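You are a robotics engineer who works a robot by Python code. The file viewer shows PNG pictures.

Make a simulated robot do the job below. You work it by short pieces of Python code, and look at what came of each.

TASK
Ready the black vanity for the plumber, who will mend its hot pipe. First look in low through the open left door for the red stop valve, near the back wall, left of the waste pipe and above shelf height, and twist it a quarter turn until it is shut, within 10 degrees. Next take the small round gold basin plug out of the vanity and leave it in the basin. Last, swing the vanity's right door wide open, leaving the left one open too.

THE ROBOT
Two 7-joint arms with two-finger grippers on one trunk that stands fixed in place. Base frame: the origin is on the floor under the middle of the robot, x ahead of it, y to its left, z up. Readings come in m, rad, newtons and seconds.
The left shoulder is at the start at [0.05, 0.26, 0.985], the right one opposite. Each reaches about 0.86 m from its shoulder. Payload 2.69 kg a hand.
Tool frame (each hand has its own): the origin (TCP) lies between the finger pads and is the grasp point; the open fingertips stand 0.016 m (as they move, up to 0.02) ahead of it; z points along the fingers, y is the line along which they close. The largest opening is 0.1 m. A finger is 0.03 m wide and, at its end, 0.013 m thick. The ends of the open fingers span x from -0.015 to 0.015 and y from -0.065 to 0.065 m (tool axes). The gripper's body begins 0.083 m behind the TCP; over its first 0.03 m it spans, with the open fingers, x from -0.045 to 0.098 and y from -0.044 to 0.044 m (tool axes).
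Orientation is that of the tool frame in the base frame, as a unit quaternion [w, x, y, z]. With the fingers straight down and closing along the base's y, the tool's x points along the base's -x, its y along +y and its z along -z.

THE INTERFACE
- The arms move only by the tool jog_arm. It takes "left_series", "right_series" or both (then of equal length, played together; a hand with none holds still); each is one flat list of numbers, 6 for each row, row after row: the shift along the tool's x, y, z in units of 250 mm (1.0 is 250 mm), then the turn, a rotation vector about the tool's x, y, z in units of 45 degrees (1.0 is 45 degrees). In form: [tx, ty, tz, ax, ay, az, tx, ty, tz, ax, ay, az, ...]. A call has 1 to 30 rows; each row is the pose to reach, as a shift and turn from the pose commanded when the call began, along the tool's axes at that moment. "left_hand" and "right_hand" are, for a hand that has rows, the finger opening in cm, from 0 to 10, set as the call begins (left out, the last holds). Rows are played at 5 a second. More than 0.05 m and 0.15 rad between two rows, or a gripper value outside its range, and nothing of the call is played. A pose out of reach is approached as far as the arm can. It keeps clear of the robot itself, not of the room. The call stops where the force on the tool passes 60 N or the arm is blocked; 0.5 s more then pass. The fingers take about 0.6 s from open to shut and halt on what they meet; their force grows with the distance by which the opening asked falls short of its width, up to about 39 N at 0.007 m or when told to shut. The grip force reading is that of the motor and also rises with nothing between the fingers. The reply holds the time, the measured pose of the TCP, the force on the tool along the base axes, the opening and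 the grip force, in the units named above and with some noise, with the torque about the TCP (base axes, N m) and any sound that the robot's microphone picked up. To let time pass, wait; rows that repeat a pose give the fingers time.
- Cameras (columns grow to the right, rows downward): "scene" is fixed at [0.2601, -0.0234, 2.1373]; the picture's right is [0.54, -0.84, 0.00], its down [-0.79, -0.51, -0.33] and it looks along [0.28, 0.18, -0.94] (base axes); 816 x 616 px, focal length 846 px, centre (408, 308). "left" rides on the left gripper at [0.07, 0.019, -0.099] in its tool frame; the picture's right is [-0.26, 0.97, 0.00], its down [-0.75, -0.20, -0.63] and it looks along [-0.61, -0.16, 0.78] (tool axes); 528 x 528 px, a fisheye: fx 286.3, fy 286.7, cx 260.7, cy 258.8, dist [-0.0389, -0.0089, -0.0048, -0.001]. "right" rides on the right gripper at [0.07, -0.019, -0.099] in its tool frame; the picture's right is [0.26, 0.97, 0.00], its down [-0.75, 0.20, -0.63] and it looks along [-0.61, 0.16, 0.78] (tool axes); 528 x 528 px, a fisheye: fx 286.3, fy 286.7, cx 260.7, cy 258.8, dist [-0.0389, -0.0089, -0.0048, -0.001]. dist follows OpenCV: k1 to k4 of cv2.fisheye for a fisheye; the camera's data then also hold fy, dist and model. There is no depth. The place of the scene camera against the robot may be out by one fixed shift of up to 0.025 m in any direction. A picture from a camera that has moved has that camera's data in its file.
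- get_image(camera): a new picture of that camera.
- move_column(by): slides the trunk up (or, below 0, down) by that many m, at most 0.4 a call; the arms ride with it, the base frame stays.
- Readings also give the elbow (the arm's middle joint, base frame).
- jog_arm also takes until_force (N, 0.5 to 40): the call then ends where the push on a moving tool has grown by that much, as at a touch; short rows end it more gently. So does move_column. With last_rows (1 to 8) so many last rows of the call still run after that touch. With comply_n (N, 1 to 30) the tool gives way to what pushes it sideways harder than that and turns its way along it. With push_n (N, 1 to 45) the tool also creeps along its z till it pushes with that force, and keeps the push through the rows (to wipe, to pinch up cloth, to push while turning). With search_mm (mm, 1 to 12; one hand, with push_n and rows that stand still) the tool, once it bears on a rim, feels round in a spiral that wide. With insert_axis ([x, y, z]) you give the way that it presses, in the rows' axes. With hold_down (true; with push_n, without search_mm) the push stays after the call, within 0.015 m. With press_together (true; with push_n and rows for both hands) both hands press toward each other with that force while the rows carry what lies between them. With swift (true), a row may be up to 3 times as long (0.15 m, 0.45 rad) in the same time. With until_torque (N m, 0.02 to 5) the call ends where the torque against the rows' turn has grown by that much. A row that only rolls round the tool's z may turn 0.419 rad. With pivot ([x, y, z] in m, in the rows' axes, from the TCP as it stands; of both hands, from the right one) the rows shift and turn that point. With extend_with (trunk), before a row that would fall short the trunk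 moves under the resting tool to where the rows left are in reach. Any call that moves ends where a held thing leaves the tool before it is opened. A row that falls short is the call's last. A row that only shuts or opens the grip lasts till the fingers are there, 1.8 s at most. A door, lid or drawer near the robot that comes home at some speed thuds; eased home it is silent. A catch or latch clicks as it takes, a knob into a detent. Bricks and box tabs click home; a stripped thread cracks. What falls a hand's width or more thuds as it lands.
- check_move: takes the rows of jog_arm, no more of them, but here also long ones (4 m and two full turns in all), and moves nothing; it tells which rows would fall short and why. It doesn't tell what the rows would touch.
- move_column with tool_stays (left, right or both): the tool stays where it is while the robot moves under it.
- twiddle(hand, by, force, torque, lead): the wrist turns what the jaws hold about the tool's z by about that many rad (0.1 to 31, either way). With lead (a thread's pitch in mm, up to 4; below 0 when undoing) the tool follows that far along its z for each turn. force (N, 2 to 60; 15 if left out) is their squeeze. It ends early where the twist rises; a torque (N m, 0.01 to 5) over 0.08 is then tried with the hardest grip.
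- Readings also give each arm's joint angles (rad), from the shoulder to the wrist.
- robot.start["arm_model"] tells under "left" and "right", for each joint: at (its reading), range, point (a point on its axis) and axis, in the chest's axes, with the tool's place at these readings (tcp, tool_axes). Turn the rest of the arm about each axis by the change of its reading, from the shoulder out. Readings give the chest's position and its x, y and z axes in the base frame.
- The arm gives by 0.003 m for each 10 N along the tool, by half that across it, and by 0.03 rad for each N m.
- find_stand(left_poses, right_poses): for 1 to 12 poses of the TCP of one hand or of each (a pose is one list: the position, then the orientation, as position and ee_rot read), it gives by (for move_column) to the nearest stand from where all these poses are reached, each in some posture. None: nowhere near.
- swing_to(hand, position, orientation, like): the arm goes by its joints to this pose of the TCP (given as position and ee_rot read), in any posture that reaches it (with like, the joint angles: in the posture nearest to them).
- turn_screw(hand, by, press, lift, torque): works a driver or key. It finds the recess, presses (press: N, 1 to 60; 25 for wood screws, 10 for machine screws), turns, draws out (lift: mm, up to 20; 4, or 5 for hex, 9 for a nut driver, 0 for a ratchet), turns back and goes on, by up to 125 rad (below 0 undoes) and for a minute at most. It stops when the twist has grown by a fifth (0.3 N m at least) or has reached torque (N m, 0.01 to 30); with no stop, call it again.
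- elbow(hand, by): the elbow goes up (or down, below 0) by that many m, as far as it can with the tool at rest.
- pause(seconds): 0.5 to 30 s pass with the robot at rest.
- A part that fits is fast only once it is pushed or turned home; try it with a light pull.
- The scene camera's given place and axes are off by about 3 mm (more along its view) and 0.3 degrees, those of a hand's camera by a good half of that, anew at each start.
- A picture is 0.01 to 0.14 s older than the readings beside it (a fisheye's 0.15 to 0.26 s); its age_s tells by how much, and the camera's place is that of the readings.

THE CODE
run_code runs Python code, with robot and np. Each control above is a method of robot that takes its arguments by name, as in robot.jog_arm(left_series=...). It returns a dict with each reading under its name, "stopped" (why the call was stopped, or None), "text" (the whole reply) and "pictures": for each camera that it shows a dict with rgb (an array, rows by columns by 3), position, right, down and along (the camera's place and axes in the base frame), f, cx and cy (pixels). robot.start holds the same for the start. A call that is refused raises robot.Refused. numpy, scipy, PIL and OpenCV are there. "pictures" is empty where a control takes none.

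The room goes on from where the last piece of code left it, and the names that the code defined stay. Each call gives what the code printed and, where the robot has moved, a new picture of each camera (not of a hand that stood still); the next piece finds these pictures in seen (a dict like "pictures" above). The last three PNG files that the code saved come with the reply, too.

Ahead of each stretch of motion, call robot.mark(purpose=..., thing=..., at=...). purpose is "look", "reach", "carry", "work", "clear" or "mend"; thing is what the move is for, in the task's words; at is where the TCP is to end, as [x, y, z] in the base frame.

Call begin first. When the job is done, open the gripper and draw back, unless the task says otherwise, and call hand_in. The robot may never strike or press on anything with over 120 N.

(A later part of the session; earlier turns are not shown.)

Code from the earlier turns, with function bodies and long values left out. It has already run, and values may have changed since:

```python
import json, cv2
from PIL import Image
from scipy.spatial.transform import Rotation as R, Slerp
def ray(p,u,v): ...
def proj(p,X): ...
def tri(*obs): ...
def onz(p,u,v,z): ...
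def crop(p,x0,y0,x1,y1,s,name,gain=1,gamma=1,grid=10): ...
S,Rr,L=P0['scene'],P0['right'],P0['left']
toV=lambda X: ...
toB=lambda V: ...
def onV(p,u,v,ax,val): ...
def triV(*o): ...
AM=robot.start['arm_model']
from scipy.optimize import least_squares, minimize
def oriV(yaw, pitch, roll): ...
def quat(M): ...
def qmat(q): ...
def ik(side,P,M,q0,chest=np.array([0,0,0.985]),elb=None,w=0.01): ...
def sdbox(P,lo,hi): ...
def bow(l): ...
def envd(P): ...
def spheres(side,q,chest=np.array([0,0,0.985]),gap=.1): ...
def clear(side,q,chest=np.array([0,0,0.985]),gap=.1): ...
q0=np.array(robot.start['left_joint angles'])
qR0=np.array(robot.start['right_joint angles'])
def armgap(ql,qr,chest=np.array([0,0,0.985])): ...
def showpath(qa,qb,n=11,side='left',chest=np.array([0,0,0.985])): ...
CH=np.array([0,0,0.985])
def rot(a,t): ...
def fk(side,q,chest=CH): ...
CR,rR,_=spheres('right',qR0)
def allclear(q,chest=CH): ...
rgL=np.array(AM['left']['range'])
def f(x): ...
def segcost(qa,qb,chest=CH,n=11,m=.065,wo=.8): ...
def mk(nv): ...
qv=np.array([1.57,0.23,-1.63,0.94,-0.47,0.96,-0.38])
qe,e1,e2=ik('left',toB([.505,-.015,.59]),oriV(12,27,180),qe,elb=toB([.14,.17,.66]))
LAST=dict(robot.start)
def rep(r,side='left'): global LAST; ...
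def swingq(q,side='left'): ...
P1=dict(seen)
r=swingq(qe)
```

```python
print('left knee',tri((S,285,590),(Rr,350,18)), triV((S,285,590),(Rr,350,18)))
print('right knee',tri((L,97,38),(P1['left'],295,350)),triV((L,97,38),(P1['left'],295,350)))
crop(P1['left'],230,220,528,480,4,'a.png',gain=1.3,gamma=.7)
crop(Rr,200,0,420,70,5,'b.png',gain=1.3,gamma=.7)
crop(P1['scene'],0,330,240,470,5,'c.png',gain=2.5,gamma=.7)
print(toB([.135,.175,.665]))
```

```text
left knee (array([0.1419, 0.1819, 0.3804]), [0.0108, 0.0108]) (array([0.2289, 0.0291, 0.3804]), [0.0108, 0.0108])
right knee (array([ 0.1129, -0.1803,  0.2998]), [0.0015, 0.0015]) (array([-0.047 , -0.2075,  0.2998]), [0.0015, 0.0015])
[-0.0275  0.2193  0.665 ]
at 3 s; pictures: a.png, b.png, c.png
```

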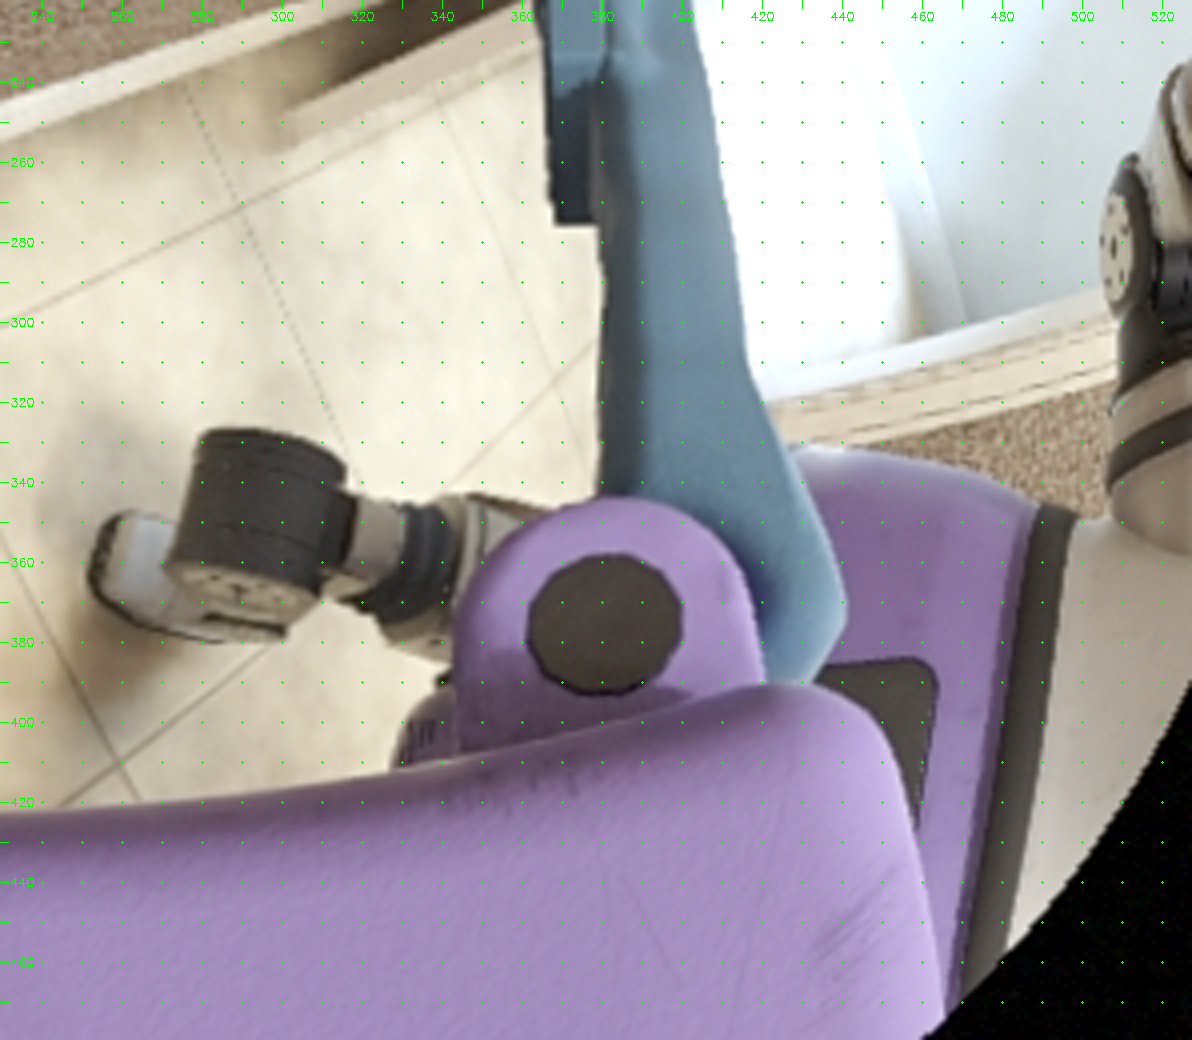

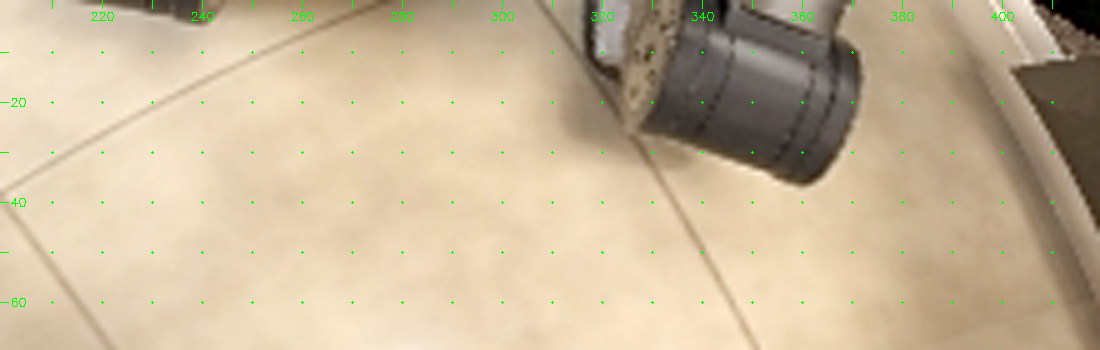

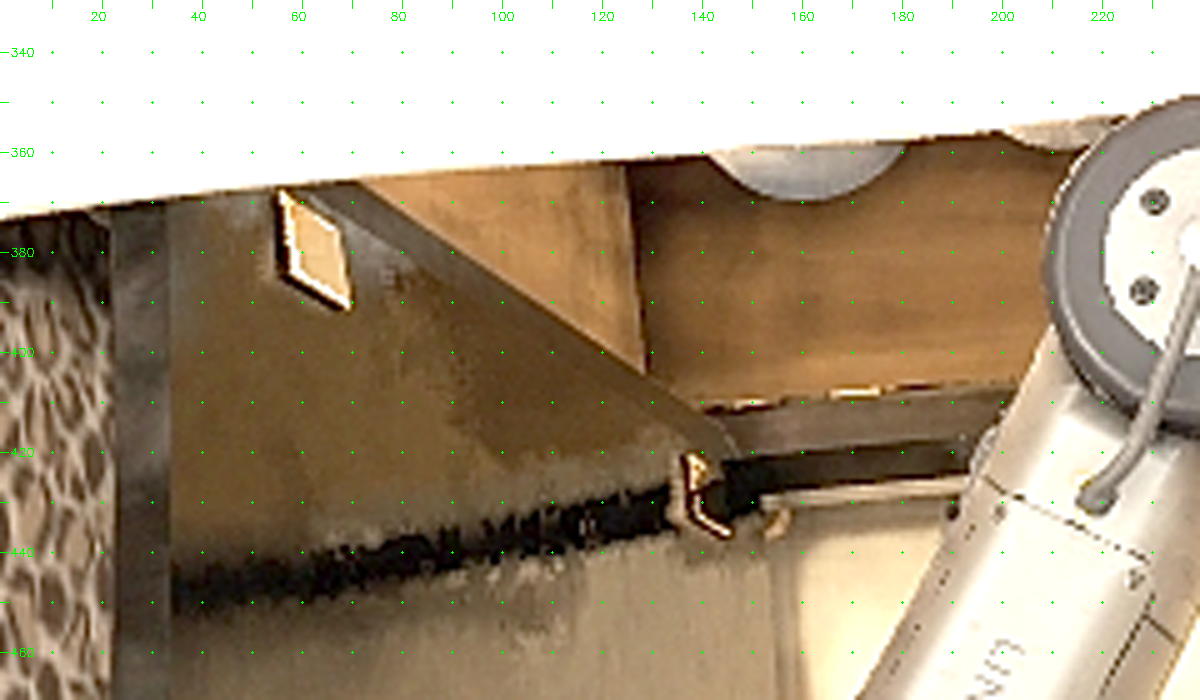

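```python
qc=np.array(LAST['left_joint angles'])
def allclear(q,chest=CH):
    C,r,n=spheres('left',q,chest)
    d=np.min(np.stack(list(envd(C).values())),0)-r
    d2=(np.linalg.norm(C[:,None]-(CR+chest-CH)[None],axis=2)-r[:,None]-rR[None]).min(1)
    B=toB(C); d3=sdbox(B,[-.2,-.19,0],[.14,.19,.9])-r
    d3[:4]=1
    return np.minimum(np.minimum(d,d2),d3+.01)
Pl=toB([.58,.04,.60]);Ml=oriV(25,25,180)
def f(x):
    p,Rm,_,_=fk('left',x)
    return np.concatenate([segcost(qc,x,n=17,m=.05,wo=.3),(p-Pl)*6,R.from_matrix(Rm@Ml.T).as_rotvec()*1.5])
lo=rgL[:,0]+.12;hi=rgL[:,1]-.12;lo[1]=.09; lo[5]=-1.6
s=least_squares(f,[-0.1,0.12,-0.24,2.0,-1.08,-1.5,1.15],bounds=(lo,hi)); print(s.x,fk('left',s.x)[2][3],toV(fk('left',s.x)[1][:,0])); showpath(qc,s.x,13)
```

```text
[-0.1059  0.2502 -0.4666  1.9761 -0.9575 -1.6     1.5033] [0.0337 0.333  0.6629] [-0.383  -0.2106 -0.8994]
0.00 tcp [ 0.4  -0.48  0.88] z [-0.67 -0.61 -0.43] elb [ 0.49 -0.04  0.98] off 0.0 (0.066, 'wrist', 'counter') 0.14
0.08 tcp [ 0.37 -0.5   0.85] z [-0.63 -0.71 -0.31] elb [ 0.49 -0.04  0.94] off 0.04 (0.061, 'elbow', 'counter') 0.155
0.17 tcp [ 0.36 -0.52  0.83] z [-0.56 -0.81 -0.19] elb [ 0.48 -0.03  0.9 ] off 0.07 (0.06, 'elbow', 'counter') 0.168
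0.25 tcp [ 0.36 -0.52  0.82] z [-0.43 -0.9  -0.08] elb [ 0.47 -0.02  0.86] off 0.08 (0.054, 'elbow', 'counter') 0.183
0.33 tcp [ 0.37 -0.52  0.81] z [-0.27 -0.96  0.  ] elb [ 0.46 -0.01  0.82] off 0.09 (0.061, 'elbow', 'counter') 0.199
0.42 tcp [ 0.39 -0.51  0.8 ] z [-0.07 -1.    0.05] elb [0.44 0.01 0.78] off 0.09 (0.076, 'elbow', 'counter') 0.215
0.50 tcp [ 0.42 -0.49  0.78] z [ 0.16 -0.99  0.06] elb [0.42 0.04 0.75] off 0.09 (0.095, 'finger', 'rwall') 0.23
0.58 tcp [ 0.45 -0.45  0.76] z [ 0.39 -0.92  0.02] elb [0.4  0.06 0.72] off 0.09 (0.118, 'finger', 'counter') 0.245
0.67 tcp [ 0.48 -0.39  0.73] z [ 0.6  -0.8  -0.05] elb [0.37 0.09 0.7 ] off 0.1 (0.095, 'finger', 'rdoor') 0.26
0.75 tcp [ 0.51 -0.33  0.7 ] z [ 0.78 -0.61 -0.15] elb [0.35 0.12 0.68] off 0.09 (0.062, 'finger', 'rdoor') 0.277
0.83 tcp [ 0.53 -0.24  0.67] z [ 0.89 -0.38 -0.26] elb [0.32 0.15 0.67] off 0.08 (0.045, 'finger', 'rdoor') 0.296
0.92 tcp [ 0.54 -0.15  0.64] z [ 0.93 -0.11 -0.35] elb [0.29 0.18 0.66] off 0.05 (0.055, 'finger', 'rdoor') 0.315
1.00 tcp [ 0.52 -0.06  0.62] z [ 0.89  0.18 -0.42] elb [0.26 0.21 0.66] off 0.0 (0.048, 'elbow', 'ldoor') 0.336
at 3 s; pictures: none, as the robot has not moved
```

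```python
qe=np.array([-0.15,0.2,-0.38,1.97,-1.0,-1.5,1.45])
c=min(clear('left',qc+(qe-qc)*t) for t in np.linspace(0,1,40)); print(c,toV(fk('left',qe)[0]),toV(fk('left',qe)[2][3]))
if c[0]>.035:
    robot.mark(purpose='reach',thing='red stop valve',at=fk('left',qe)[0].tolist())
    r=swingq(qe)
```

```text
(0.038, 'finger', 'rdoor') [ 0.5355 -0.0492  0.6163] [0.2383 0.2119 0.6609]
t 7.0 stop None | tcp [ 0.5355 -0.0493  0.6157] z [ 0.895  0.174 -0.41 ] x [-0.377 -0.191 -0.906] 
  elb [0.23  0.21  0.659] q [-0.166  0.166 -0.351  1.972 -1.019 -1.466  1.431] F [-1.1  0.4 -0.7] T [-0.03  0.01 -0.03] gap 0.1003 0.0 chest 0.9857 (0.045, 'finger', 'knob')
at 7 s; pictures: scene, left
```

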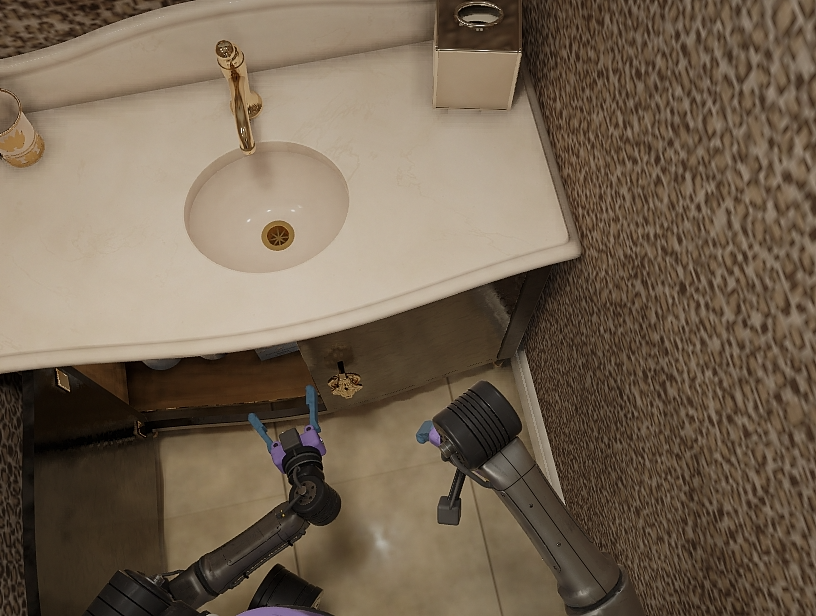

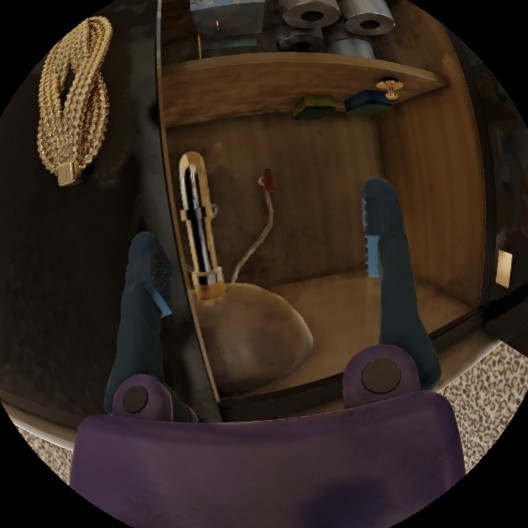

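```python
P2=dict(seen);L2=P2['left']
def stack(cam,n=6):
    ps=[robot.get_image(camera=cam)['pictures'][cam] for _ in range(n)]
    p=dict(ps[-1]); p['rgb']=np.mean([x['rgb'] for x in ps],0).round().astype(np.uint8)
    for k in('position','right','down','along'): p[k]=np.mean([x[k] for x in ps],0)
    return p
L2=stack('left')
crop(L2,235,150,305,220,12,'a.png',gain=2.2,gamma=.8,grid=5)
crop(L2,280,50,460,130,7,'b.png',gain=2,gamma=.7)
crop(L2,20,0,180,200,5,'c.png',gain=1.3,gamma=.7)
print('plug',triV((L2,390,88),(Rr,473,171)))
print('shelf corner',triV((L2,443,82),(Rr,488,150)))
for d in(1.0,1.04,1.08,1.12): print('valve',onV(L2,268,180,0,d))
print('back of shelf',onV(L2,230,117,2,.44),onV(L2,230,117,2,.43))
```

```text
plug (array([0.806 , 0.2339, 0.4404]), [0.005, 0.005])
shelf corner (array([0.77  , 0.3455, 0.4174]), [0.0067, 0.0067])
valve [1.     0.0322 0.5812]
valve [1.04   0.0386 0.5806]
valve [1.08   0.045  0.5799]
valve [1.12   0.0514 0.5793]
back of shelf [ 0.9892 -0.0282  0.44  ] [ 1.0273 -0.026   0.43  ]
at 7 s; pictures: a.png, b.png, c.png
```

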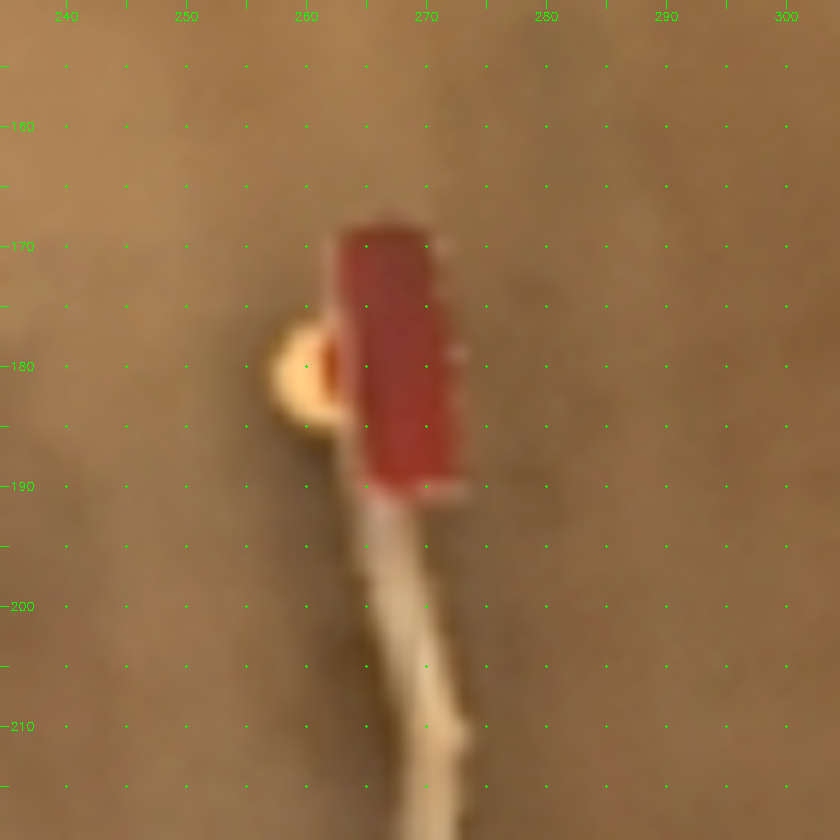

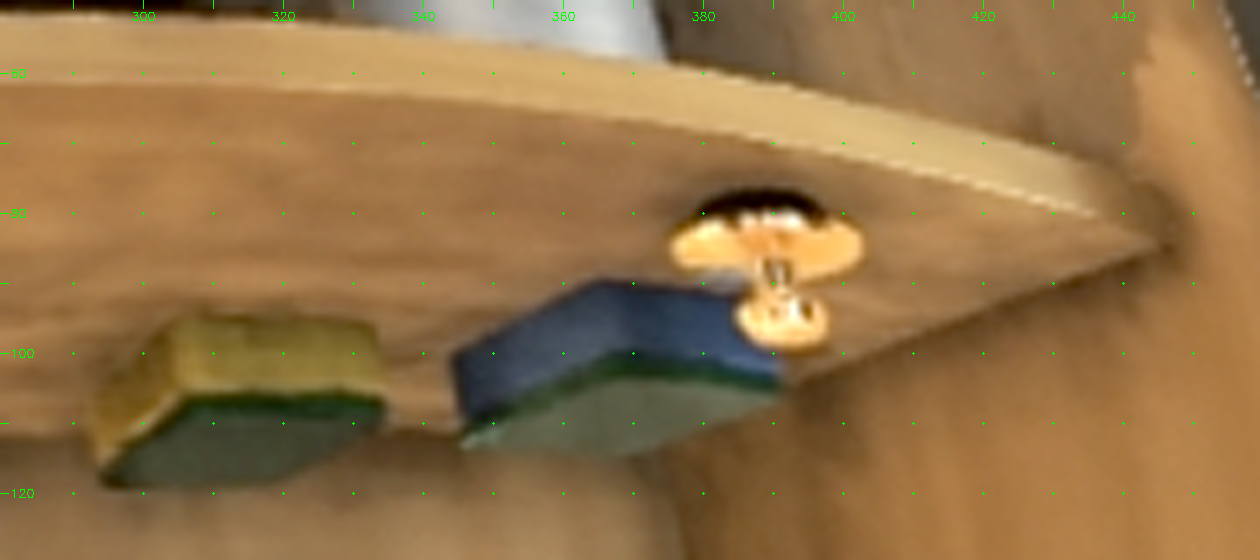

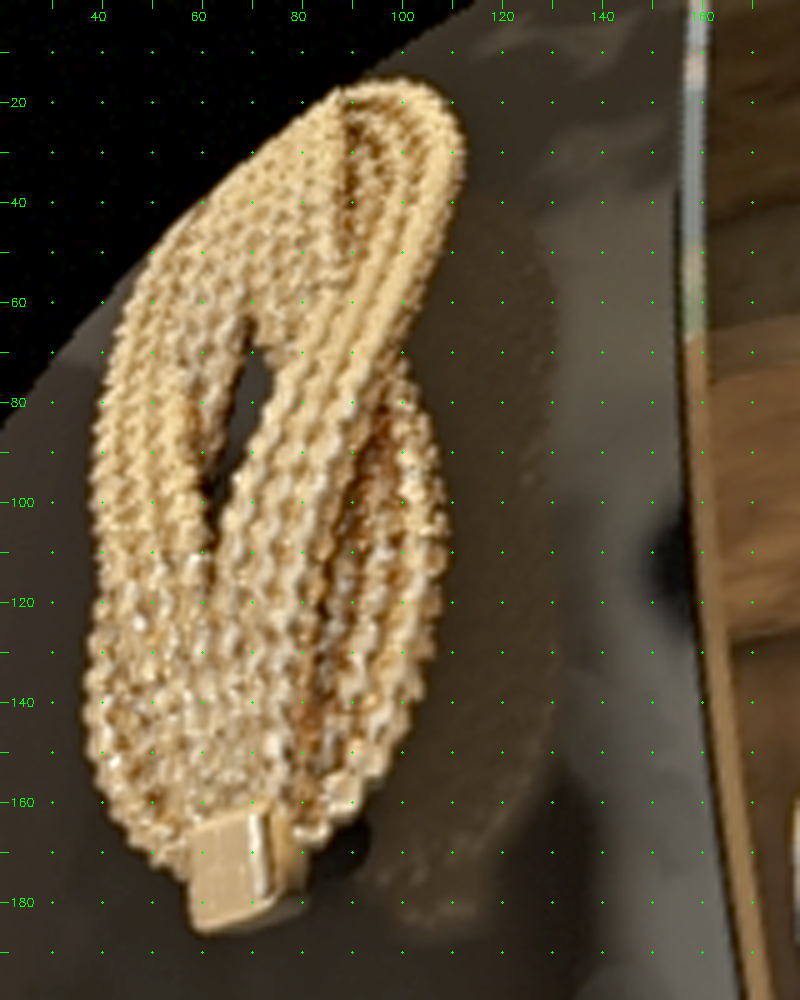

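```python
im=cv2.resize((np.clip(L2['rgb']/255*2.2,0,1)**.65*255).astype(np.uint8),None,fx=2,fy=2,interpolation=cv2.INTER_CUBIC); Image.fromarray(im).save('a.png')
print('cam',toV(L2['position']))
print('rail back lower edge',onV(L2,300,386,0,.665),'front lower',onV(L2,300,410,0,.645))
print('pipe bottom',onV(L2,190,153,1,-.10),'pipe top',onV(L2,208,290,1,-.10))
print('ceiling back-left',onV(L2,385,268,1,.345),'ceiling front-left',onV(L2,480,306,1,.345))
print('back left corner',onV(L2,381,150,1,.345))
print('door edge',onV(L2,163,150,0,.62),onV(L2,167,150,0,.64))
print('basin left',onV(L2,313,343,0,.86))
CHL=np.array([0,0,.943])
for d in(.78,.85,.9,.93,.95,.97):
  for pit in (0,10):
    q,e1,e2=ik('left',toB([d,.028,.582]),oriV(0,pit,180),np.array([.4,.4,.2,1.0,-1.0,-.5,1]),CHL,elb=toB([.4,.13,.5]))
    print(d,pit,q.round(2),round(e1,4),toV(fk('left',q,CHL)[2][3]).round(3),clear('left',q,CHL))
```

```text
cam [ 0.4149 -0.0611  0.5908]
rail back lower edge [ 0.665  -0.0122  0.8119] front lower [ 0.645  -0.0182  0.8321]
pipe bottom [ 0.8156 -0.1     0.5295] pipe top [ 0.7581 -0.1     0.7094]
ceiling back-left [1.0791 0.345  0.8477] ceiling front-left [0.7127 0.345  0.8189]
back left corner [1.0577 0.345  0.526 ]
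door edge [ 0.62   -0.1004  0.5532] [ 0.64   -0.1009  0.5503]
basin left [0.86   0.0579 0.8842]
0.78 0 [ 0.06  0.17  0.3   1.41 -1.54 -0.46  1.7 ] 0.0 [0.289 0.167 0.62 ] (0.068, 'finger', 'basin')
0.78 10 [ 0.06  0.16  0.33  1.52 -0.96 -0.5   1.12] 0.0 [0.288 0.165 0.62 ] (0.068, 'finger', 'basin')
0.85 0 [ 0.27  0.22  0.37  1.12 -1.78 -0.37  1.9 ] 0.0 [0.348 0.134 0.639] (0.051, 'cam', 'shelf')
0.85 10 [ 0.26  0.22  0.39  1.24 -1.   -0.39  1.13] 0.0 [0.347 0.135 0.638] (0.056, 'finger', 'basin')
0.9 0 [ 0.44  0.29  0.38  0.84 -2.09 -0.36  2.2 ] 0.0 [0.399 0.116 0.668] (0.05, 'cam', 'shelf')
0.9 10 [ 0.43  0.29  0.4   0.98 -1.17 -0.3   1.29] 0.0 [0.394 0.118 0.664] (0.043, 'body', 'basin')
0.93 0 [ 0.59  0.35  0.36  0.59 -2.34 -0.4   2.46] 0.0 [0.436 0.104 0.698] (0.05, 'cam', 'shelf')
0.93 10 [ 0.54  0.34  0.39  0.78 -1.43 -0.26  1.54] 0.0 [0.426 0.109 0.689] (0.04, 'body', 'basin')
0.95 0 [ 0.76  0.42  0.31  0.27 -2.56 -0.51  2.69] 0.0002 [0.473 0.093 0.74 ] (0.05, 'cam', 'shelf')
0.95 10 [ 0.65  0.38  0.36  0.6  -1.73 -0.25  1.85] 0.0 [0.451 0.102 0.712] (0.031, 'wrist', 'basin')
0.97 0 [ 0.86  0.49 -0.28  0.12 -2.03 -0.56  2.72] 0.0128 [0.491 0.09  0.765] (0.048, 'body', 'basin')
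0.97 10 [ 0.83  0.45  0.3   0.26 -2.26 -0.31  2.39] 0.0002 [0.487 0.092 0.759] (0.022, 'wrist', 'basin')
at 7 s; pictures: a.png
```

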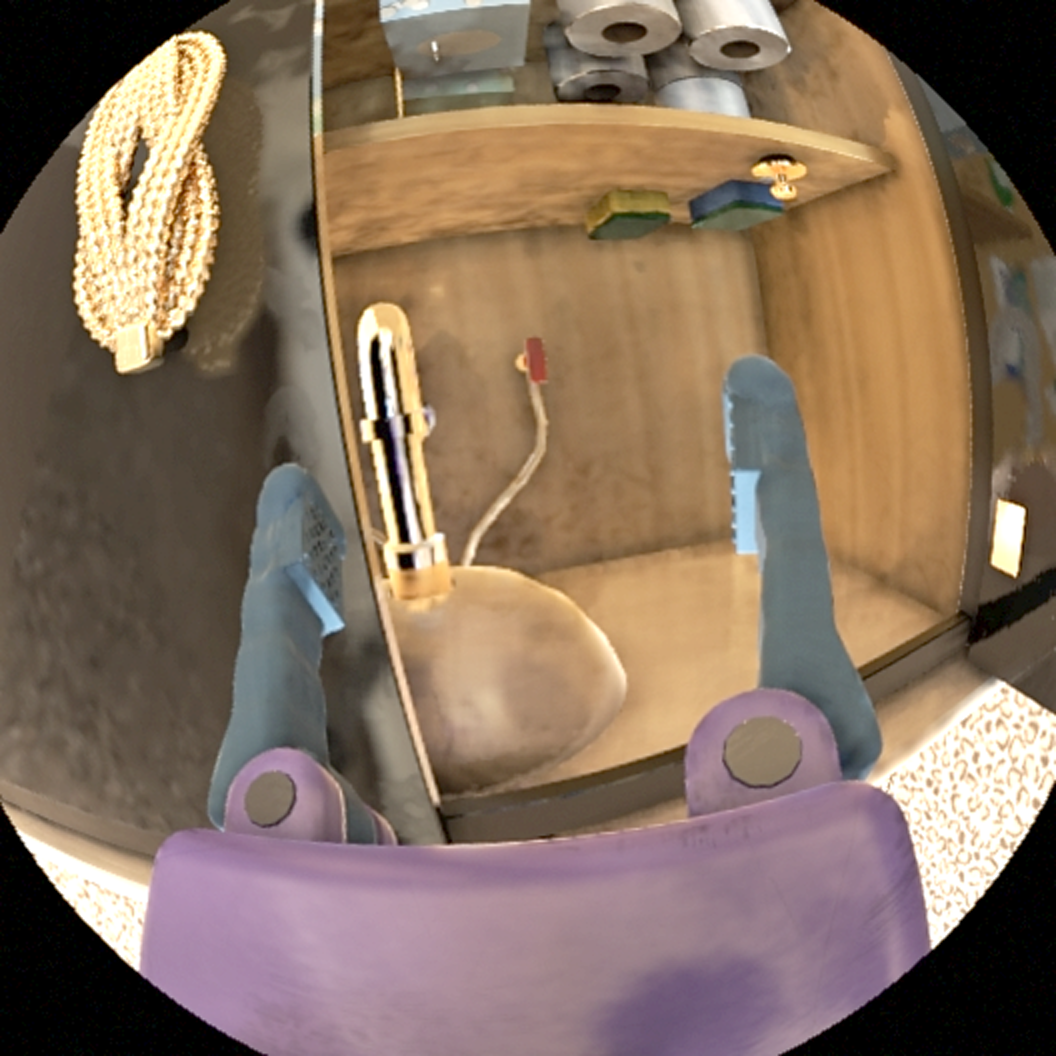

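```python
RAILZ=.80; SHZ=.425
qc=np.array(LAST['left_joint angles'])
q1,e1,e2=ik('left',toB([.79,.03,.625]),oriV(0,5,180),np.array([0.06,0.17,0.3,1.41,-1.3,-0.46,1.5]),elb=toB([.29,.175,.66]))
print(q1);showpath(qc,q1,7)
c=min(clear('left',qc+(q1-qc)*t) for t in np.linspace(0,1,40)); print(c)
if c[0]>.025:
    robot.mark(purpose='reach',thing='red stop valve',at=toB([.79,.03,.582]).tolist())
    r=swingq(q1)
    L3=stack('left',4)
    r=robot.move_column(by=-0.043); rep(r); print(r['trunk travel left (down, up)'])
```

```text
[ 0.0706  0.1981  0.2996  1.4365 -1.2233 -0.4698  1.4131]
0.00 tcp [ 0.54 -0.05  0.62] z [ 0.9   0.17 -0.41] elb [0.23 0.21 0.66] off 0.0 (0.044, 'finger', 'knob') 0.346
0.17 tcp [ 0.59 -0.05  0.62] z [ 0.94  0.15 -0.32] elb [0.24 0.2  0.66] off 0.01 (-0.003, 'finger', 'rdoor') 0.363
0.33 tcp [ 0.64 -0.04  0.63] z [ 0.96  0.13 -0.24] elb [0.25 0.19 0.66] off 0.02 (-0.013, 'finger', 'rdoor') 0.384
0.50 tcp [ 0.68 -0.02  0.63] z [ 0.98  0.1  -0.17] elb [0.26 0.19 0.66] off 0.02 (-0.004, 'finger', 'rdoor') 0.41
0.67 tcp [ 0.72 -0.01  0.63] z [ 0.99  0.07 -0.13] elb [0.28 0.18 0.66] off 0.02 (0.022, 'finger', 'rdoor') 0.411
0.83 tcp [0.76 0.01 0.63] z [ 0.99  0.04 -0.1 ] elb [0.29 0.18 0.66] off 0.01 (0.033, 'finger', 'basin') 0.409
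1.00 tcp [0.79 0.03 0.63] z [ 1.   -0.   -0.09] elb [0.3  0.17 0.66] off 0.0 (0.033, 'finger', 'basin') 0.407
(-0.014, 'finger', 'rdoor')
at 7 s; pictures: none, as the robot has not moved
```

```python
from scipy.interpolate import CubicSpline, PchipInterpolator
from scipy.spatial.transform import RotationSpline
def cur(side='left'): return np.array(LAST[side+'_position']),qmat(LAST[side+'_ee_rot'])
def plan(way,side='left',step=.03,rstep=.10,start=None,ease=True):
    p0,M0=start or cur(side)
    Ps=np.array([p0]+[toB(w[0]) for w in way]); Ms=[M0]
    for w in way: Ms.append(w[1] if w[1] is not None else Ms[-1])
    Rs=R.from_matrix(np.array(Ms))
    seg=np.maximum(np.linalg.norm(np.diff(Ps,axis=0),axis=1)/step,(Rs[1:]*Rs[:-1].inv()).magnitude()/rstep)+1e-6
    s=np.r_[0,np.cumsum(seg)]; n=int(np.ceil(s[-1]*(1.2 if ease else 1)))+(1 if ease else 0)
    u=np.linspace(0,1,n+1)[1:]
    if ease: u=.6*u+.4*(1-np.cos(np.pi*u))/2
    t=np.clip(u*s[-1],0,s[-1])
    PP=PchipInterpolator(s,toV(Ps))(t); RR=(RotationSpline(s,Rs)(t) if len(s)>2 else Slerp(s,Rs)(t)).as_matrix()
    return [(toB(a),b) for a,b in zip(PP,RR)]
def rows(poses,side='left',start=None):
    p0,M0=start or cur(side); out=[]
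    for p,M in poses: out+=list(M0.T@(p-p0)/.25)+list(R.from_matrix(M0.T@M).as_rotvec()/(np.pi/4))
    return [float(x) for x in out]
def simik(poses,side='left',q=None,chest=None,gap=None,every=2):
    q=np.array(LAST[side+'_joint angles']) if q is None else q.copy(); ch=np.array(LAST['chest position']) if chest is None else chest
    gap=LAST[side+'_finger_gap'] if gap is None else gap; rg=np.array(AM[side]['range'])
    for i,(P,M) in enumerate(poses):
        for _ in range(25):
            p,Rm,pts,axs=fk(side,q,ch); e=np.r_[P-p,R.from_matrix(M@Rm.T).as_rotvec()*.3]
            J=np.vstack([np.cross(axs,p-pts).T,axs.T*.3]); dq=J.T@np.linalg.solve(J@J.T+1e-4*np.eye(6),e*.5)
            blk=((q+dq<rg[:,0])|(q+dq>rg[:,1]))
            if blk.any(): J[:,blk]=0; dq=J.T@np.linalg.solve(J@J.T+1e-4*np.eye(6),e*.5)
            q=np.clip(q+dq,rg[:,0],rg[:,1])
        if i%every==0 or i==len(poses)-1: print(i,toV(P).round(3),'elb',toV(pts[3]).round(3),q.round(2),'err',round(np.linalg.norm(e),3),clear(side,q,ch,gap))
    return q
def jog(poses,side='left',hand=None,**k):
    a={side+'_series':rows(poses,side)}
    if hand is not None: a[side+'_hand']=hand
    r=robot.jog_arm(**a,**k); rep(r,side); return r
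def chk(poses,side='left'): print(robot.check_move(**{side+'_series':rows(poses,side)})['text'])
ps=plan([([.585,-.005,.62],oriV(10,18,180)),([.68,.03,.625],oriV(5,10,180)),([.79,.03,.625],oriV(0,5,180))])
simik(ps,gap=.05,every=1);chk(ps)
```

```text
0 [ 0.545 -0.038  0.617] elb [0.233 0.219 0.663] [-0.18  0.2  -0.33  1.97 -1.01 -1.44  1.42] err 0.0 (0.037, 'elbow', 'ldoor')
1 [ 0.558 -0.025  0.618] elb [0.241 0.231 0.666] [-0.19  0.25 -0.31  1.98 -1.   -1.42  1.41] err 0.0 (0.024, 'elbow', 'ldoor')
2 [ 0.574 -0.012  0.619] elb [0.25  0.244 0.671] [-0.2   0.29 -0.29  1.97 -0.99 -1.39  1.4 ] err 0.0 (0.011, 'elbow', 'ldoor')
3 [ 0.592 -0.001  0.621] elb [0.261 0.256 0.676] [-0.2   0.34 -0.26  1.95 -0.97 -1.35  1.41] err 0.0 (-0.0, 'elbow', 'ldoor')
4 [0.614 0.011 0.622] elb [0.274 0.267 0.682] [-0.21  0.39 -0.23  1.92 -0.96 -1.29  1.43] err 0.0 (-0.012, 'elbow', 'ldoor')
5 [0.639 0.022 0.624] elb [0.286 0.277 0.688] [-0.21  0.45 -0.2   1.88 -0.95 -1.23  1.47] err 0.0 (-0.022, 'elbow', 'ldoor')
6 [0.665 0.029 0.625] elb [0.3   0.282 0.694] [-0.19  0.49 -0.18  1.83 -0.94 -1.16  1.52] err 0.0 (-0.027, 'elbow', 'ldoor')
7 [0.69  0.03  0.625] elb [0.314 0.28  0.698] [-0.16  0.52 -0.17  1.76 -0.94 -1.09  1.56] err 0.0 (-0.026, 'elbow', 'ldoor')
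8 [0.714 0.03  0.625] elb [0.328 0.277 0.701] [-0.11  0.54 -0.16  1.69 -0.95 -1.04  1.6 ] err 0.0 (-0.022, 'elbow', 'ldoor')
9 [0.737 0.03  0.625] elb [0.34  0.272 0.704] [-0.07  0.56 -0.16  1.62 -0.95 -0.98  1.63] err 0.0 (-0.018, 'elbow', 'ldoor')
10 [0.757 0.03  0.625] elb [0.352 0.267 0.707] [-0.03  0.58 -0.16  1.55 -0.96 -0.93  1.66] err 0.0 (-0.013, 'elbow', 'ldoor')
11 [0.775 0.03  0.625] elb [0.362 0.262 0.71 ] [ 0.01  0.59 -0.17  1.49 -0.98 -0.88  1.69] err 0.0 (-0.008, 'elbow', 'ldoor')
12 [0.79  0.03  0.625] elb [0.37  0.257 0.712] [ 0.04  0.6  -0.17  1.43 -1.   -0.84  1.72] err 0.0 (-0.003, 'elbow', 'ldoor')
every row is in reach
at 7 s; pictures: scene
```

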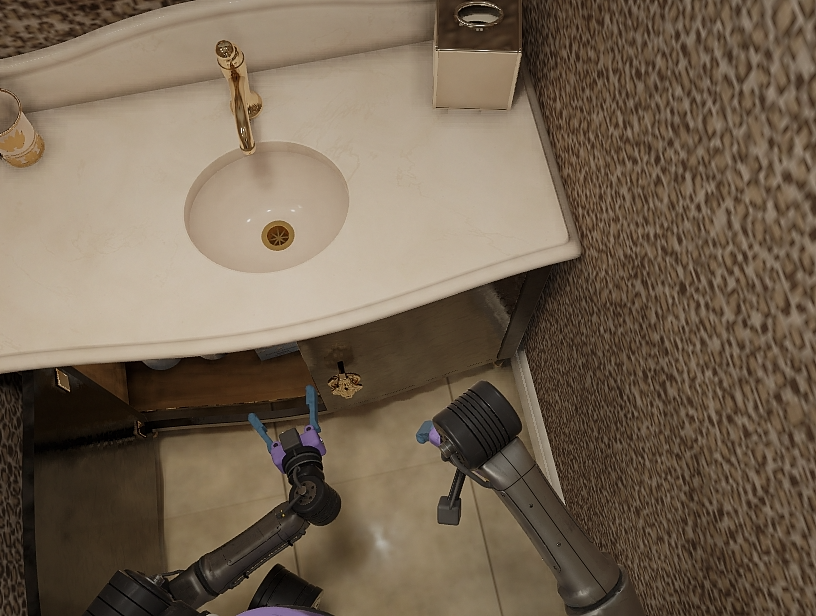

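```python
ps=plan([([.625,-.01,.625],oriV(24,12,180))])
qq=simik(ps,gap=.045,every=1);chk(ps)
print([clear('left',qq+(q1-qq)*t,gap=.045) for t in np.linspace(0,1,9)])
```

```text
0 [ 0.55  -0.043  0.617] elb [0.235 0.205 0.66 ] [-0.14  0.18 -0.33  1.94 -1.03 -1.47  1.44] err 0.0 (0.047, 'finger', 'rdoor')
1 [ 0.569 -0.034  0.619] elb [0.246 0.2   0.66 ] [-0.11  0.19 -0.31  1.88 -1.06 -1.48  1.44] err 0.0 (0.036, 'finger', 'rdoor')
2 [ 0.591 -0.025  0.621] elb [0.26  0.195 0.661] [-0.07  0.2  -0.28  1.82 -1.09 -1.49  1.45] err 0.0 (0.034, 'finger', 'rdoor')
3 [ 0.611 -0.016  0.624] elb [0.272 0.19  0.662] [-0.03  0.22 -0.27  1.76 -1.11 -1.49  1.47] err 0.0 (0.034, 'finger', 'rdoor')
4 [ 0.625 -0.01   0.625] elb [0.281 0.186 0.663] [-0.    0.23 -0.25  1.71 -1.13 -1.5   1.48] err 0.0 (0.035, 'finger', 'rdoor')
every row is in reach
[(0.036, 'finger', 'rdoor'), (0.025, 'body', 'rdoor'), (0.014, 'body', 'rdoor'), (0.016, 'body', 'rdoor'), (0.025, 'body', 'rdoor'), (0.036, 'body', 'rdoor'), (0.043, 'finger', 'basin'), (0.042, 'finger', 'basin'), (0.044, 'finger', 'basin')]
at 7 s; pictures: scene
```

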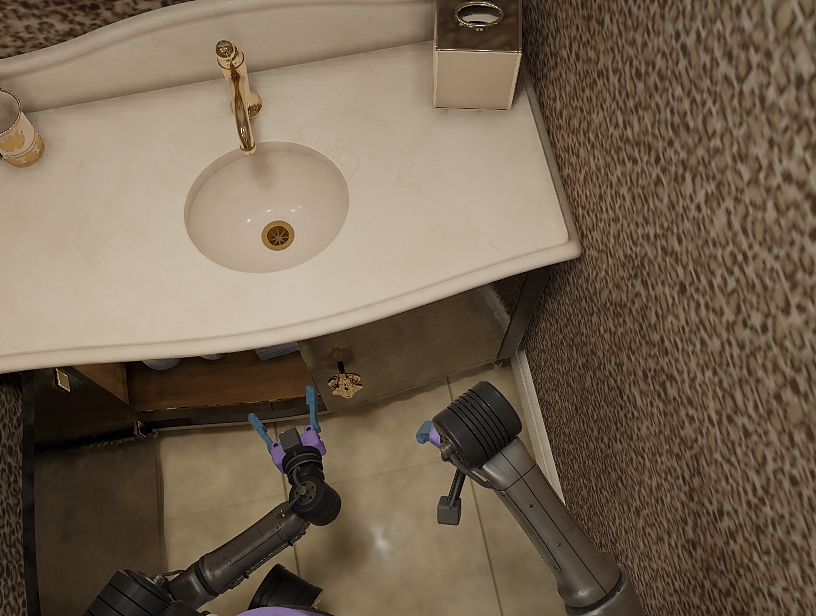

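```python
q1,e1,e2=ik('left',toB([.79,.06,.625]),oriV(0,5,180),q1,elb=toB([.29,.175,.66]))
ps=plan([([.615,.005,.625],oriV(25,12,180))])
qq=simik(ps,gap=.045,every=9)
print(min([clear('left',qq+(q1-qq)*t,gap=.045) for t in np.linspace(0,1,19)]))
robot.mark(purpose='reach',thing='red stop valve',at=toB([.79,.06,.582]).tolist())
r=jog(ps,hand=4.5)
qc=np.array(LAST['left_joint angles'])
c=min(clear('left',qc+(q1-qc)*t,gap=.045) for t in np.linspace(0,1,40)); print(c)
if c[0]>.025 and not r['stopped']:
    r=swingq(q1)
    L3=stack('left',2)
    r=robot.move_column(by=-0.043); rep(r); print(r['trunk travel left (down, up)'])
```

```text
0 [ 0.548 -0.041  0.617] elb [0.234 0.206 0.66 ] [-0.15  0.18 -0.33  1.94 -1.04 -1.47  1.44] err 0.0 (0.049, 'elbow', 'ldoor')
4 [0.615 0.005 0.625] elb [0.273 0.198 0.663] [-0.05  0.24 -0.24  1.75 -1.14 -1.51  1.48] err 0.0 (0.052, 'finger', 'rdoor')
(0.03, 'body', 'rdoor')
t 8.4 stop None | tcp [0.6147 0.0042 0.6277] z [ 0.888  0.414 -0.201] x [-0.183 -0.084 -0.98 ] 
  elb [0.275 0.196 0.663] q [-0.045  0.236 -0.246  1.758 -1.143 -1.517  1.477] F [ 0.4 -1.  -0.9] T [-0.    0.01 -0.02] gap 0.0451 0.2 chest 0.9852 (0.051, 'finger', 'rdoor')
(0.029, 'body', 'rdoor')
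t 10.4 stop None | tcp [0.7887 0.0602 0.6246] z [ 0.996  0.001 -0.088] x [-0.088  0.001 -0.996] 
  elb [0.284 0.17  0.66 ] q [ 0.045  0.159  0.417  1.47  -1.187 -0.365  1.328] F [ 0.2 -0.6 -0.9] T [0.01 0.01 0.03] gap 0.0451 0.0 chest 0.9859 (0.056, 'finger', 'basin')
t 11.6 stop None | tcp [0.7899 0.0592 0.5839] z [ 0.996  0.001 -0.087] x [-0.087  0.001 -0.996] 
  elb [0.284 0.168 0.615] q [ 0.047  0.157  0.417  1.468 -1.187 -0.365  1.325] F [-0.1 -0.1 -0.6] T [-0.01  0.01 -0.03] gap 0.0451 0.0 chest 0.9431 (0.069, 'elbow', 'ldoor')
[0.0, 0.323]
at 12 s; pictures: scene, right, left
```

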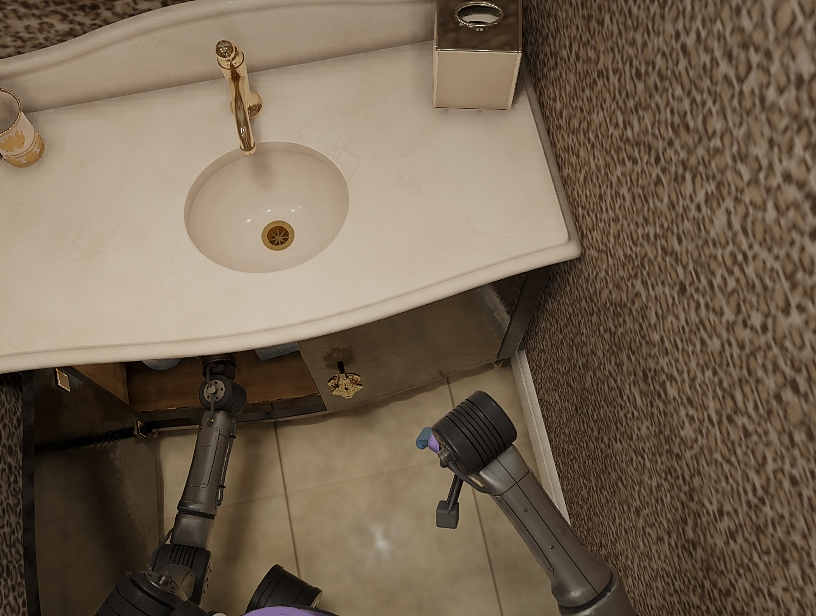

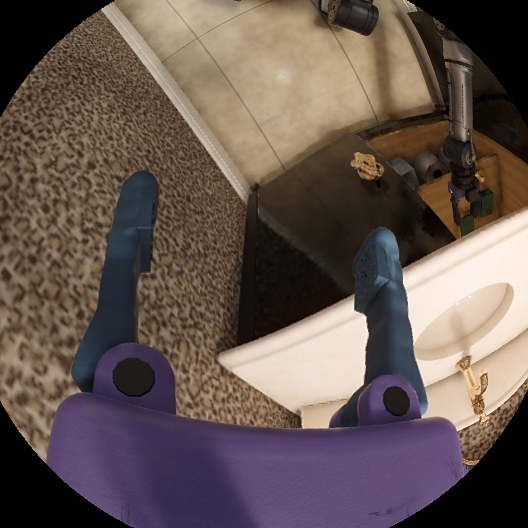

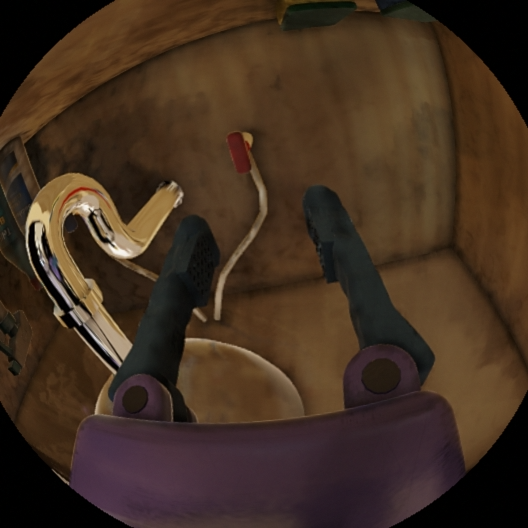

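```python
P4=dict(seen);L4=stack('left')
crop(L4,205,115,275,185,12,'a.png',gain=2.5,gamma=.8,grid=5)
u=proj(L3,toB([.99,.03,.58]))[0].astype(int);print(u)
crop(L3,u[0]-35,u[1]-35,u[0]+35,u[1]+35,12,'b.png',gain=2.5,gamma=.8,grid=5)
def redc(p,c,w=35):
    x0,y0=int(c[0])-w,int(c[1])-w; im=p['rgb'][y0:y0+2*w,x0:x0+2*w].astype(float)
    m=(im[...,0]>1.9*im[...,1])&(im[...,2]>.6*im[...,1]); ys,xs=np.nonzero(m); return xs.mean()+x0,ys.mean()+y0,m.sum()
a=redc(L2,(268,180));b=redc(L3,u);c=redc(L4,(240,152));print(a,b,c)
print(triV((L2,*a[:2]),(L3,*b[:2]),(L4,*c[:2])),triV((L3,*b[:2]),(L4,*c[:2])))
```

```text
[224 115]
(np.float64(267.1782945736434), np.float64(179.3798449612403), np.int64(129)) (np.float64(227.0751879699248), np.float64(116.91729323308272), np.int64(532)) (np.float64(238.01303538175046), np.float64(152.87523277467412), np.int64(537))
(array([0.9938, 0.0301, 0.5811]), [0.0013, 0.0016, 0.0008]) (array([1.0015, 0.0291, 0.5827]), [0.0009, 0.0009])
at 12 s; pictures: a.png, b.png
```

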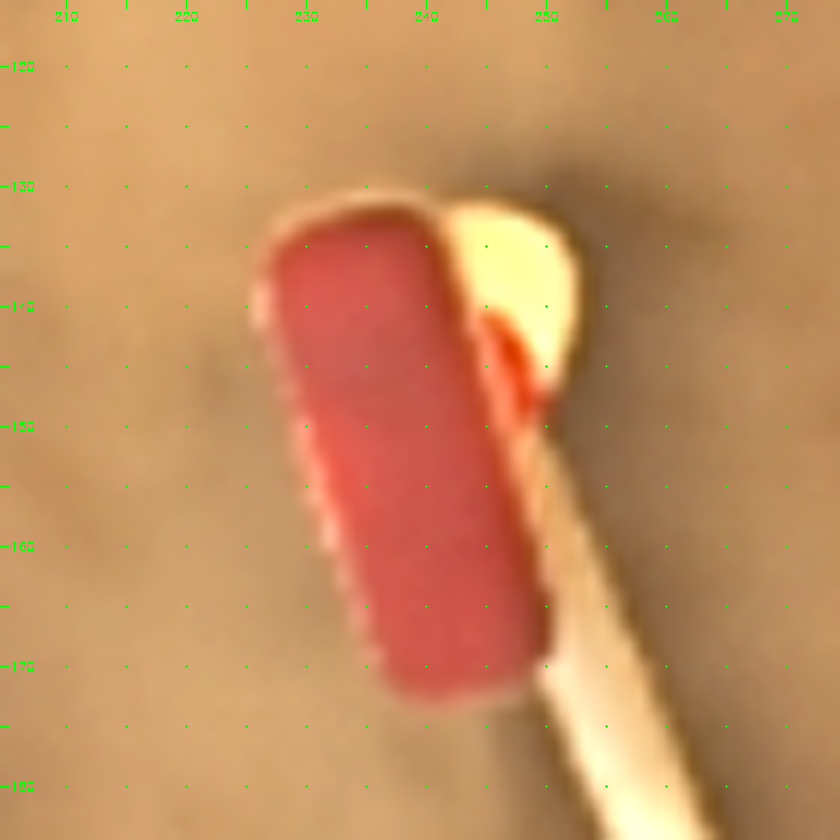

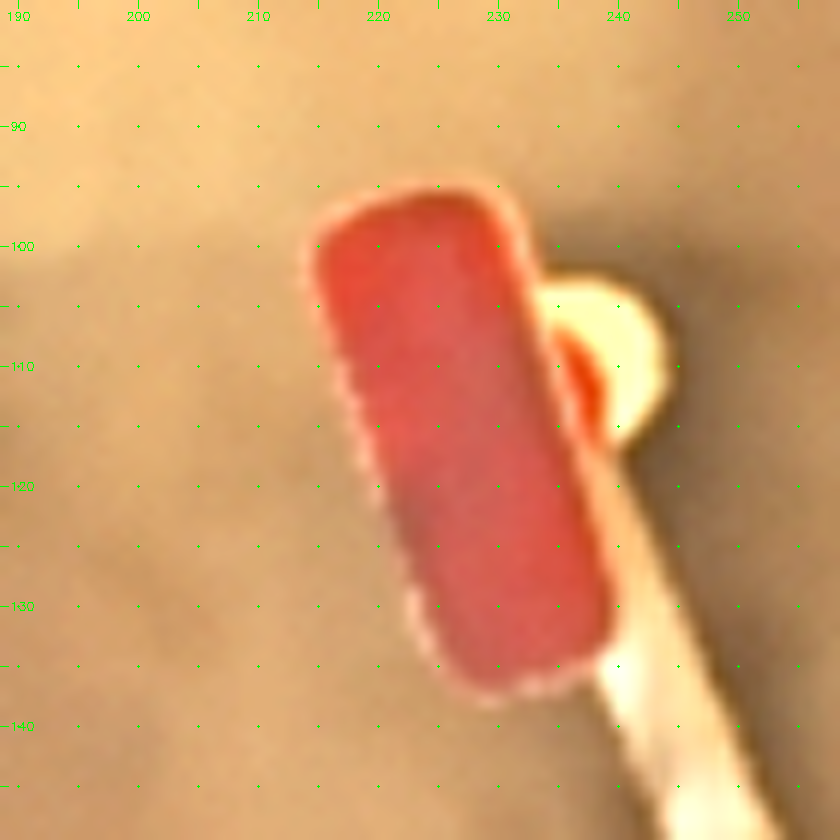

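```python
def redmask(p,c,w=35):
    x0,y0=int(c[0])-w,int(c[1])-w; im=cv2.resize(p['rgb'][y0:y0+2*w,x0:x0+2*w].astype(np.float32),None,fx=4,fy=4,interpolation=cv2.INTER_CUBIC)
    m=((im[...,0]>1.85*im[...,1])&(im[...,2]>.62*im[...,1])).astype(np.uint8); m=cv2.morphologyEx(m,cv2.MORPH_OPEN,np.ones((7,7),np.uint8))
    n,lab,st,_=cv2.connectedComponentsWithStats(m); m=lab==1+np.argmax(st[1:,4]); ys,xs=np.nonzero(m)
    return np.stack([(xs+.5)/4-.5+x0,(ys+.5)/4-.5+y0],1)
ANG=np.linspace(0,2*np.pi,48,endpoint=False);DIR=np.stack([np.cos(ANG),np.sin(ANG)])
import itertools
SG=np.array(list(itertools.product((-1,1),repeat=3)))
def boxpts(x,ang=0): return toB(x[:3]+(SG*x[3:6])@R.from_rotvec([ang,0,0]).as_matrix().T)
views=[(L2,redmask(L2,(268,180))),(L3,redmask(L3,u)),(L4,redmask(L4,(240,152)))]
def fb(x): return np.concatenate([(proj(p,boxpts(x))@DIR).max(0)-(m@DIR).max(0) for p,m in views])
s=least_squares(fb,[.994,.03,.581,.008,.007,.021]);print(s.x,np.std(s.fun))
for pit,yaw in((5,-2),(10,-4),(14,-5),(18,-6)):
    for d in (.96,.97,.975,.98,.985,.99):
        ps=plan([([.9,.035,.595],oriV(yaw,pit,180)),([d,.03,.581],None)])
        t=robot.check_move(left_series=rows(ps))['text']
        q,e1,e2=ik('left',*ps[-1],np.array([.8,.45,.3,.3,-2,-.3,2.3]),CHL)
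        print(pit,d,round(e1,4),q.round(2),t[:170])
        if 'short' in t: break
```

```text
[0.9942 0.0302 0.5818 0.0057 0.0054 0.0206] 1.3030893645223354
5 0.96 0.0 [ 0.75  0.48  0.06  0.33 -2.16 -0.39  2.54] every row is in reach
5 0.97 0.0044 [ 0.87  0.49 -0.05  0.12 -2.28 -0.44  2.73] left hand would fall short: row 9 (row 9: the arm is stretched; short by 0.005 m and 0.0 rad; no clear posture reaches the last pose from here; with extend_with the robot
10 0.96 0.0 [ 0.68  0.44  0.3   0.5  -2.03 -0.19  2.2 ] every row is in reach
10 0.97 0.0 [ 0.78  0.5   0.09  0.32 -2.12 -0.26  2.46] every row is in reach
10 0.975 0.001 [ 0.89  0.51 -0.05  0.13 -2.27 -0.32  2.71] every row is in reach
10 0.98 0.005 [ 0.9   0.51 -0.06  0.12 -2.26 -0.31  2.72] left hand would fall short: row 9 (row 9: the arm is stretched; short by 0.006 m and 0.0 rad; no clear posture reaches the last pose from here; with extend_with the robot
14 0.96 0.0001 [ 0.65  0.48  0.2   0.57 -1.24 -0.17  1.53] every row is in reach
14 0.97 0.0 [ 0.76  0.43  0.45  0.43 -2.04 -0.1   2.05] every row is in reach
14 0.975 0.0 [ 0.8   0.49  0.23  0.33 -2.05 -0.15  2.25] every row is in reach
14 0.98 0.0008 [ 0.91  0.52 -0.03  0.13 -2.22 -0.22  2.63] every row is in reach
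14 0.985 0.0049 [ 0.92  0.53 -0.04  0.12 -2.22 -0.22  2.64] left hand would fall short: row 9 (row 9: the arm is stretched; short by 0.006 m and 0.0 rad; no clear posture reaches the last pose from here; with extend_with the robot
18 0.96 0.0 [ 0.81  0.27  1.01  0.62 -2.79  0.14  2.2 ] every row is in reach
18 0.97 0.0 [ 0.84  0.33  0.96  0.49 -2.66  0.08  2.11] every row is in reach
18 0.975 0.0 [ 0.85  0.38  0.88  0.41 -2.51  0.04  2.04] every row is in reach
18 0.98 0.0001 [ 0.86  0.46  0.54  0.29 -2.11 -0.04  1.98] every row is in reach
18 0.985 0.0019 [ 0.94  0.53  0.05  0.13 -2.15 -0.13  2.47] every row is in reach
18 0.99 0.0062 [ 0.94  0.54  0.04  0.12 -2.14 -0.12  2.46] left hand would fall short: row 10 (row 10: the arm is stretched; short by 0.012 m and 0.0 rad; no clear posture reaches the last pose from here; with extend_with the rob
at 12 s; pictures: scene
```

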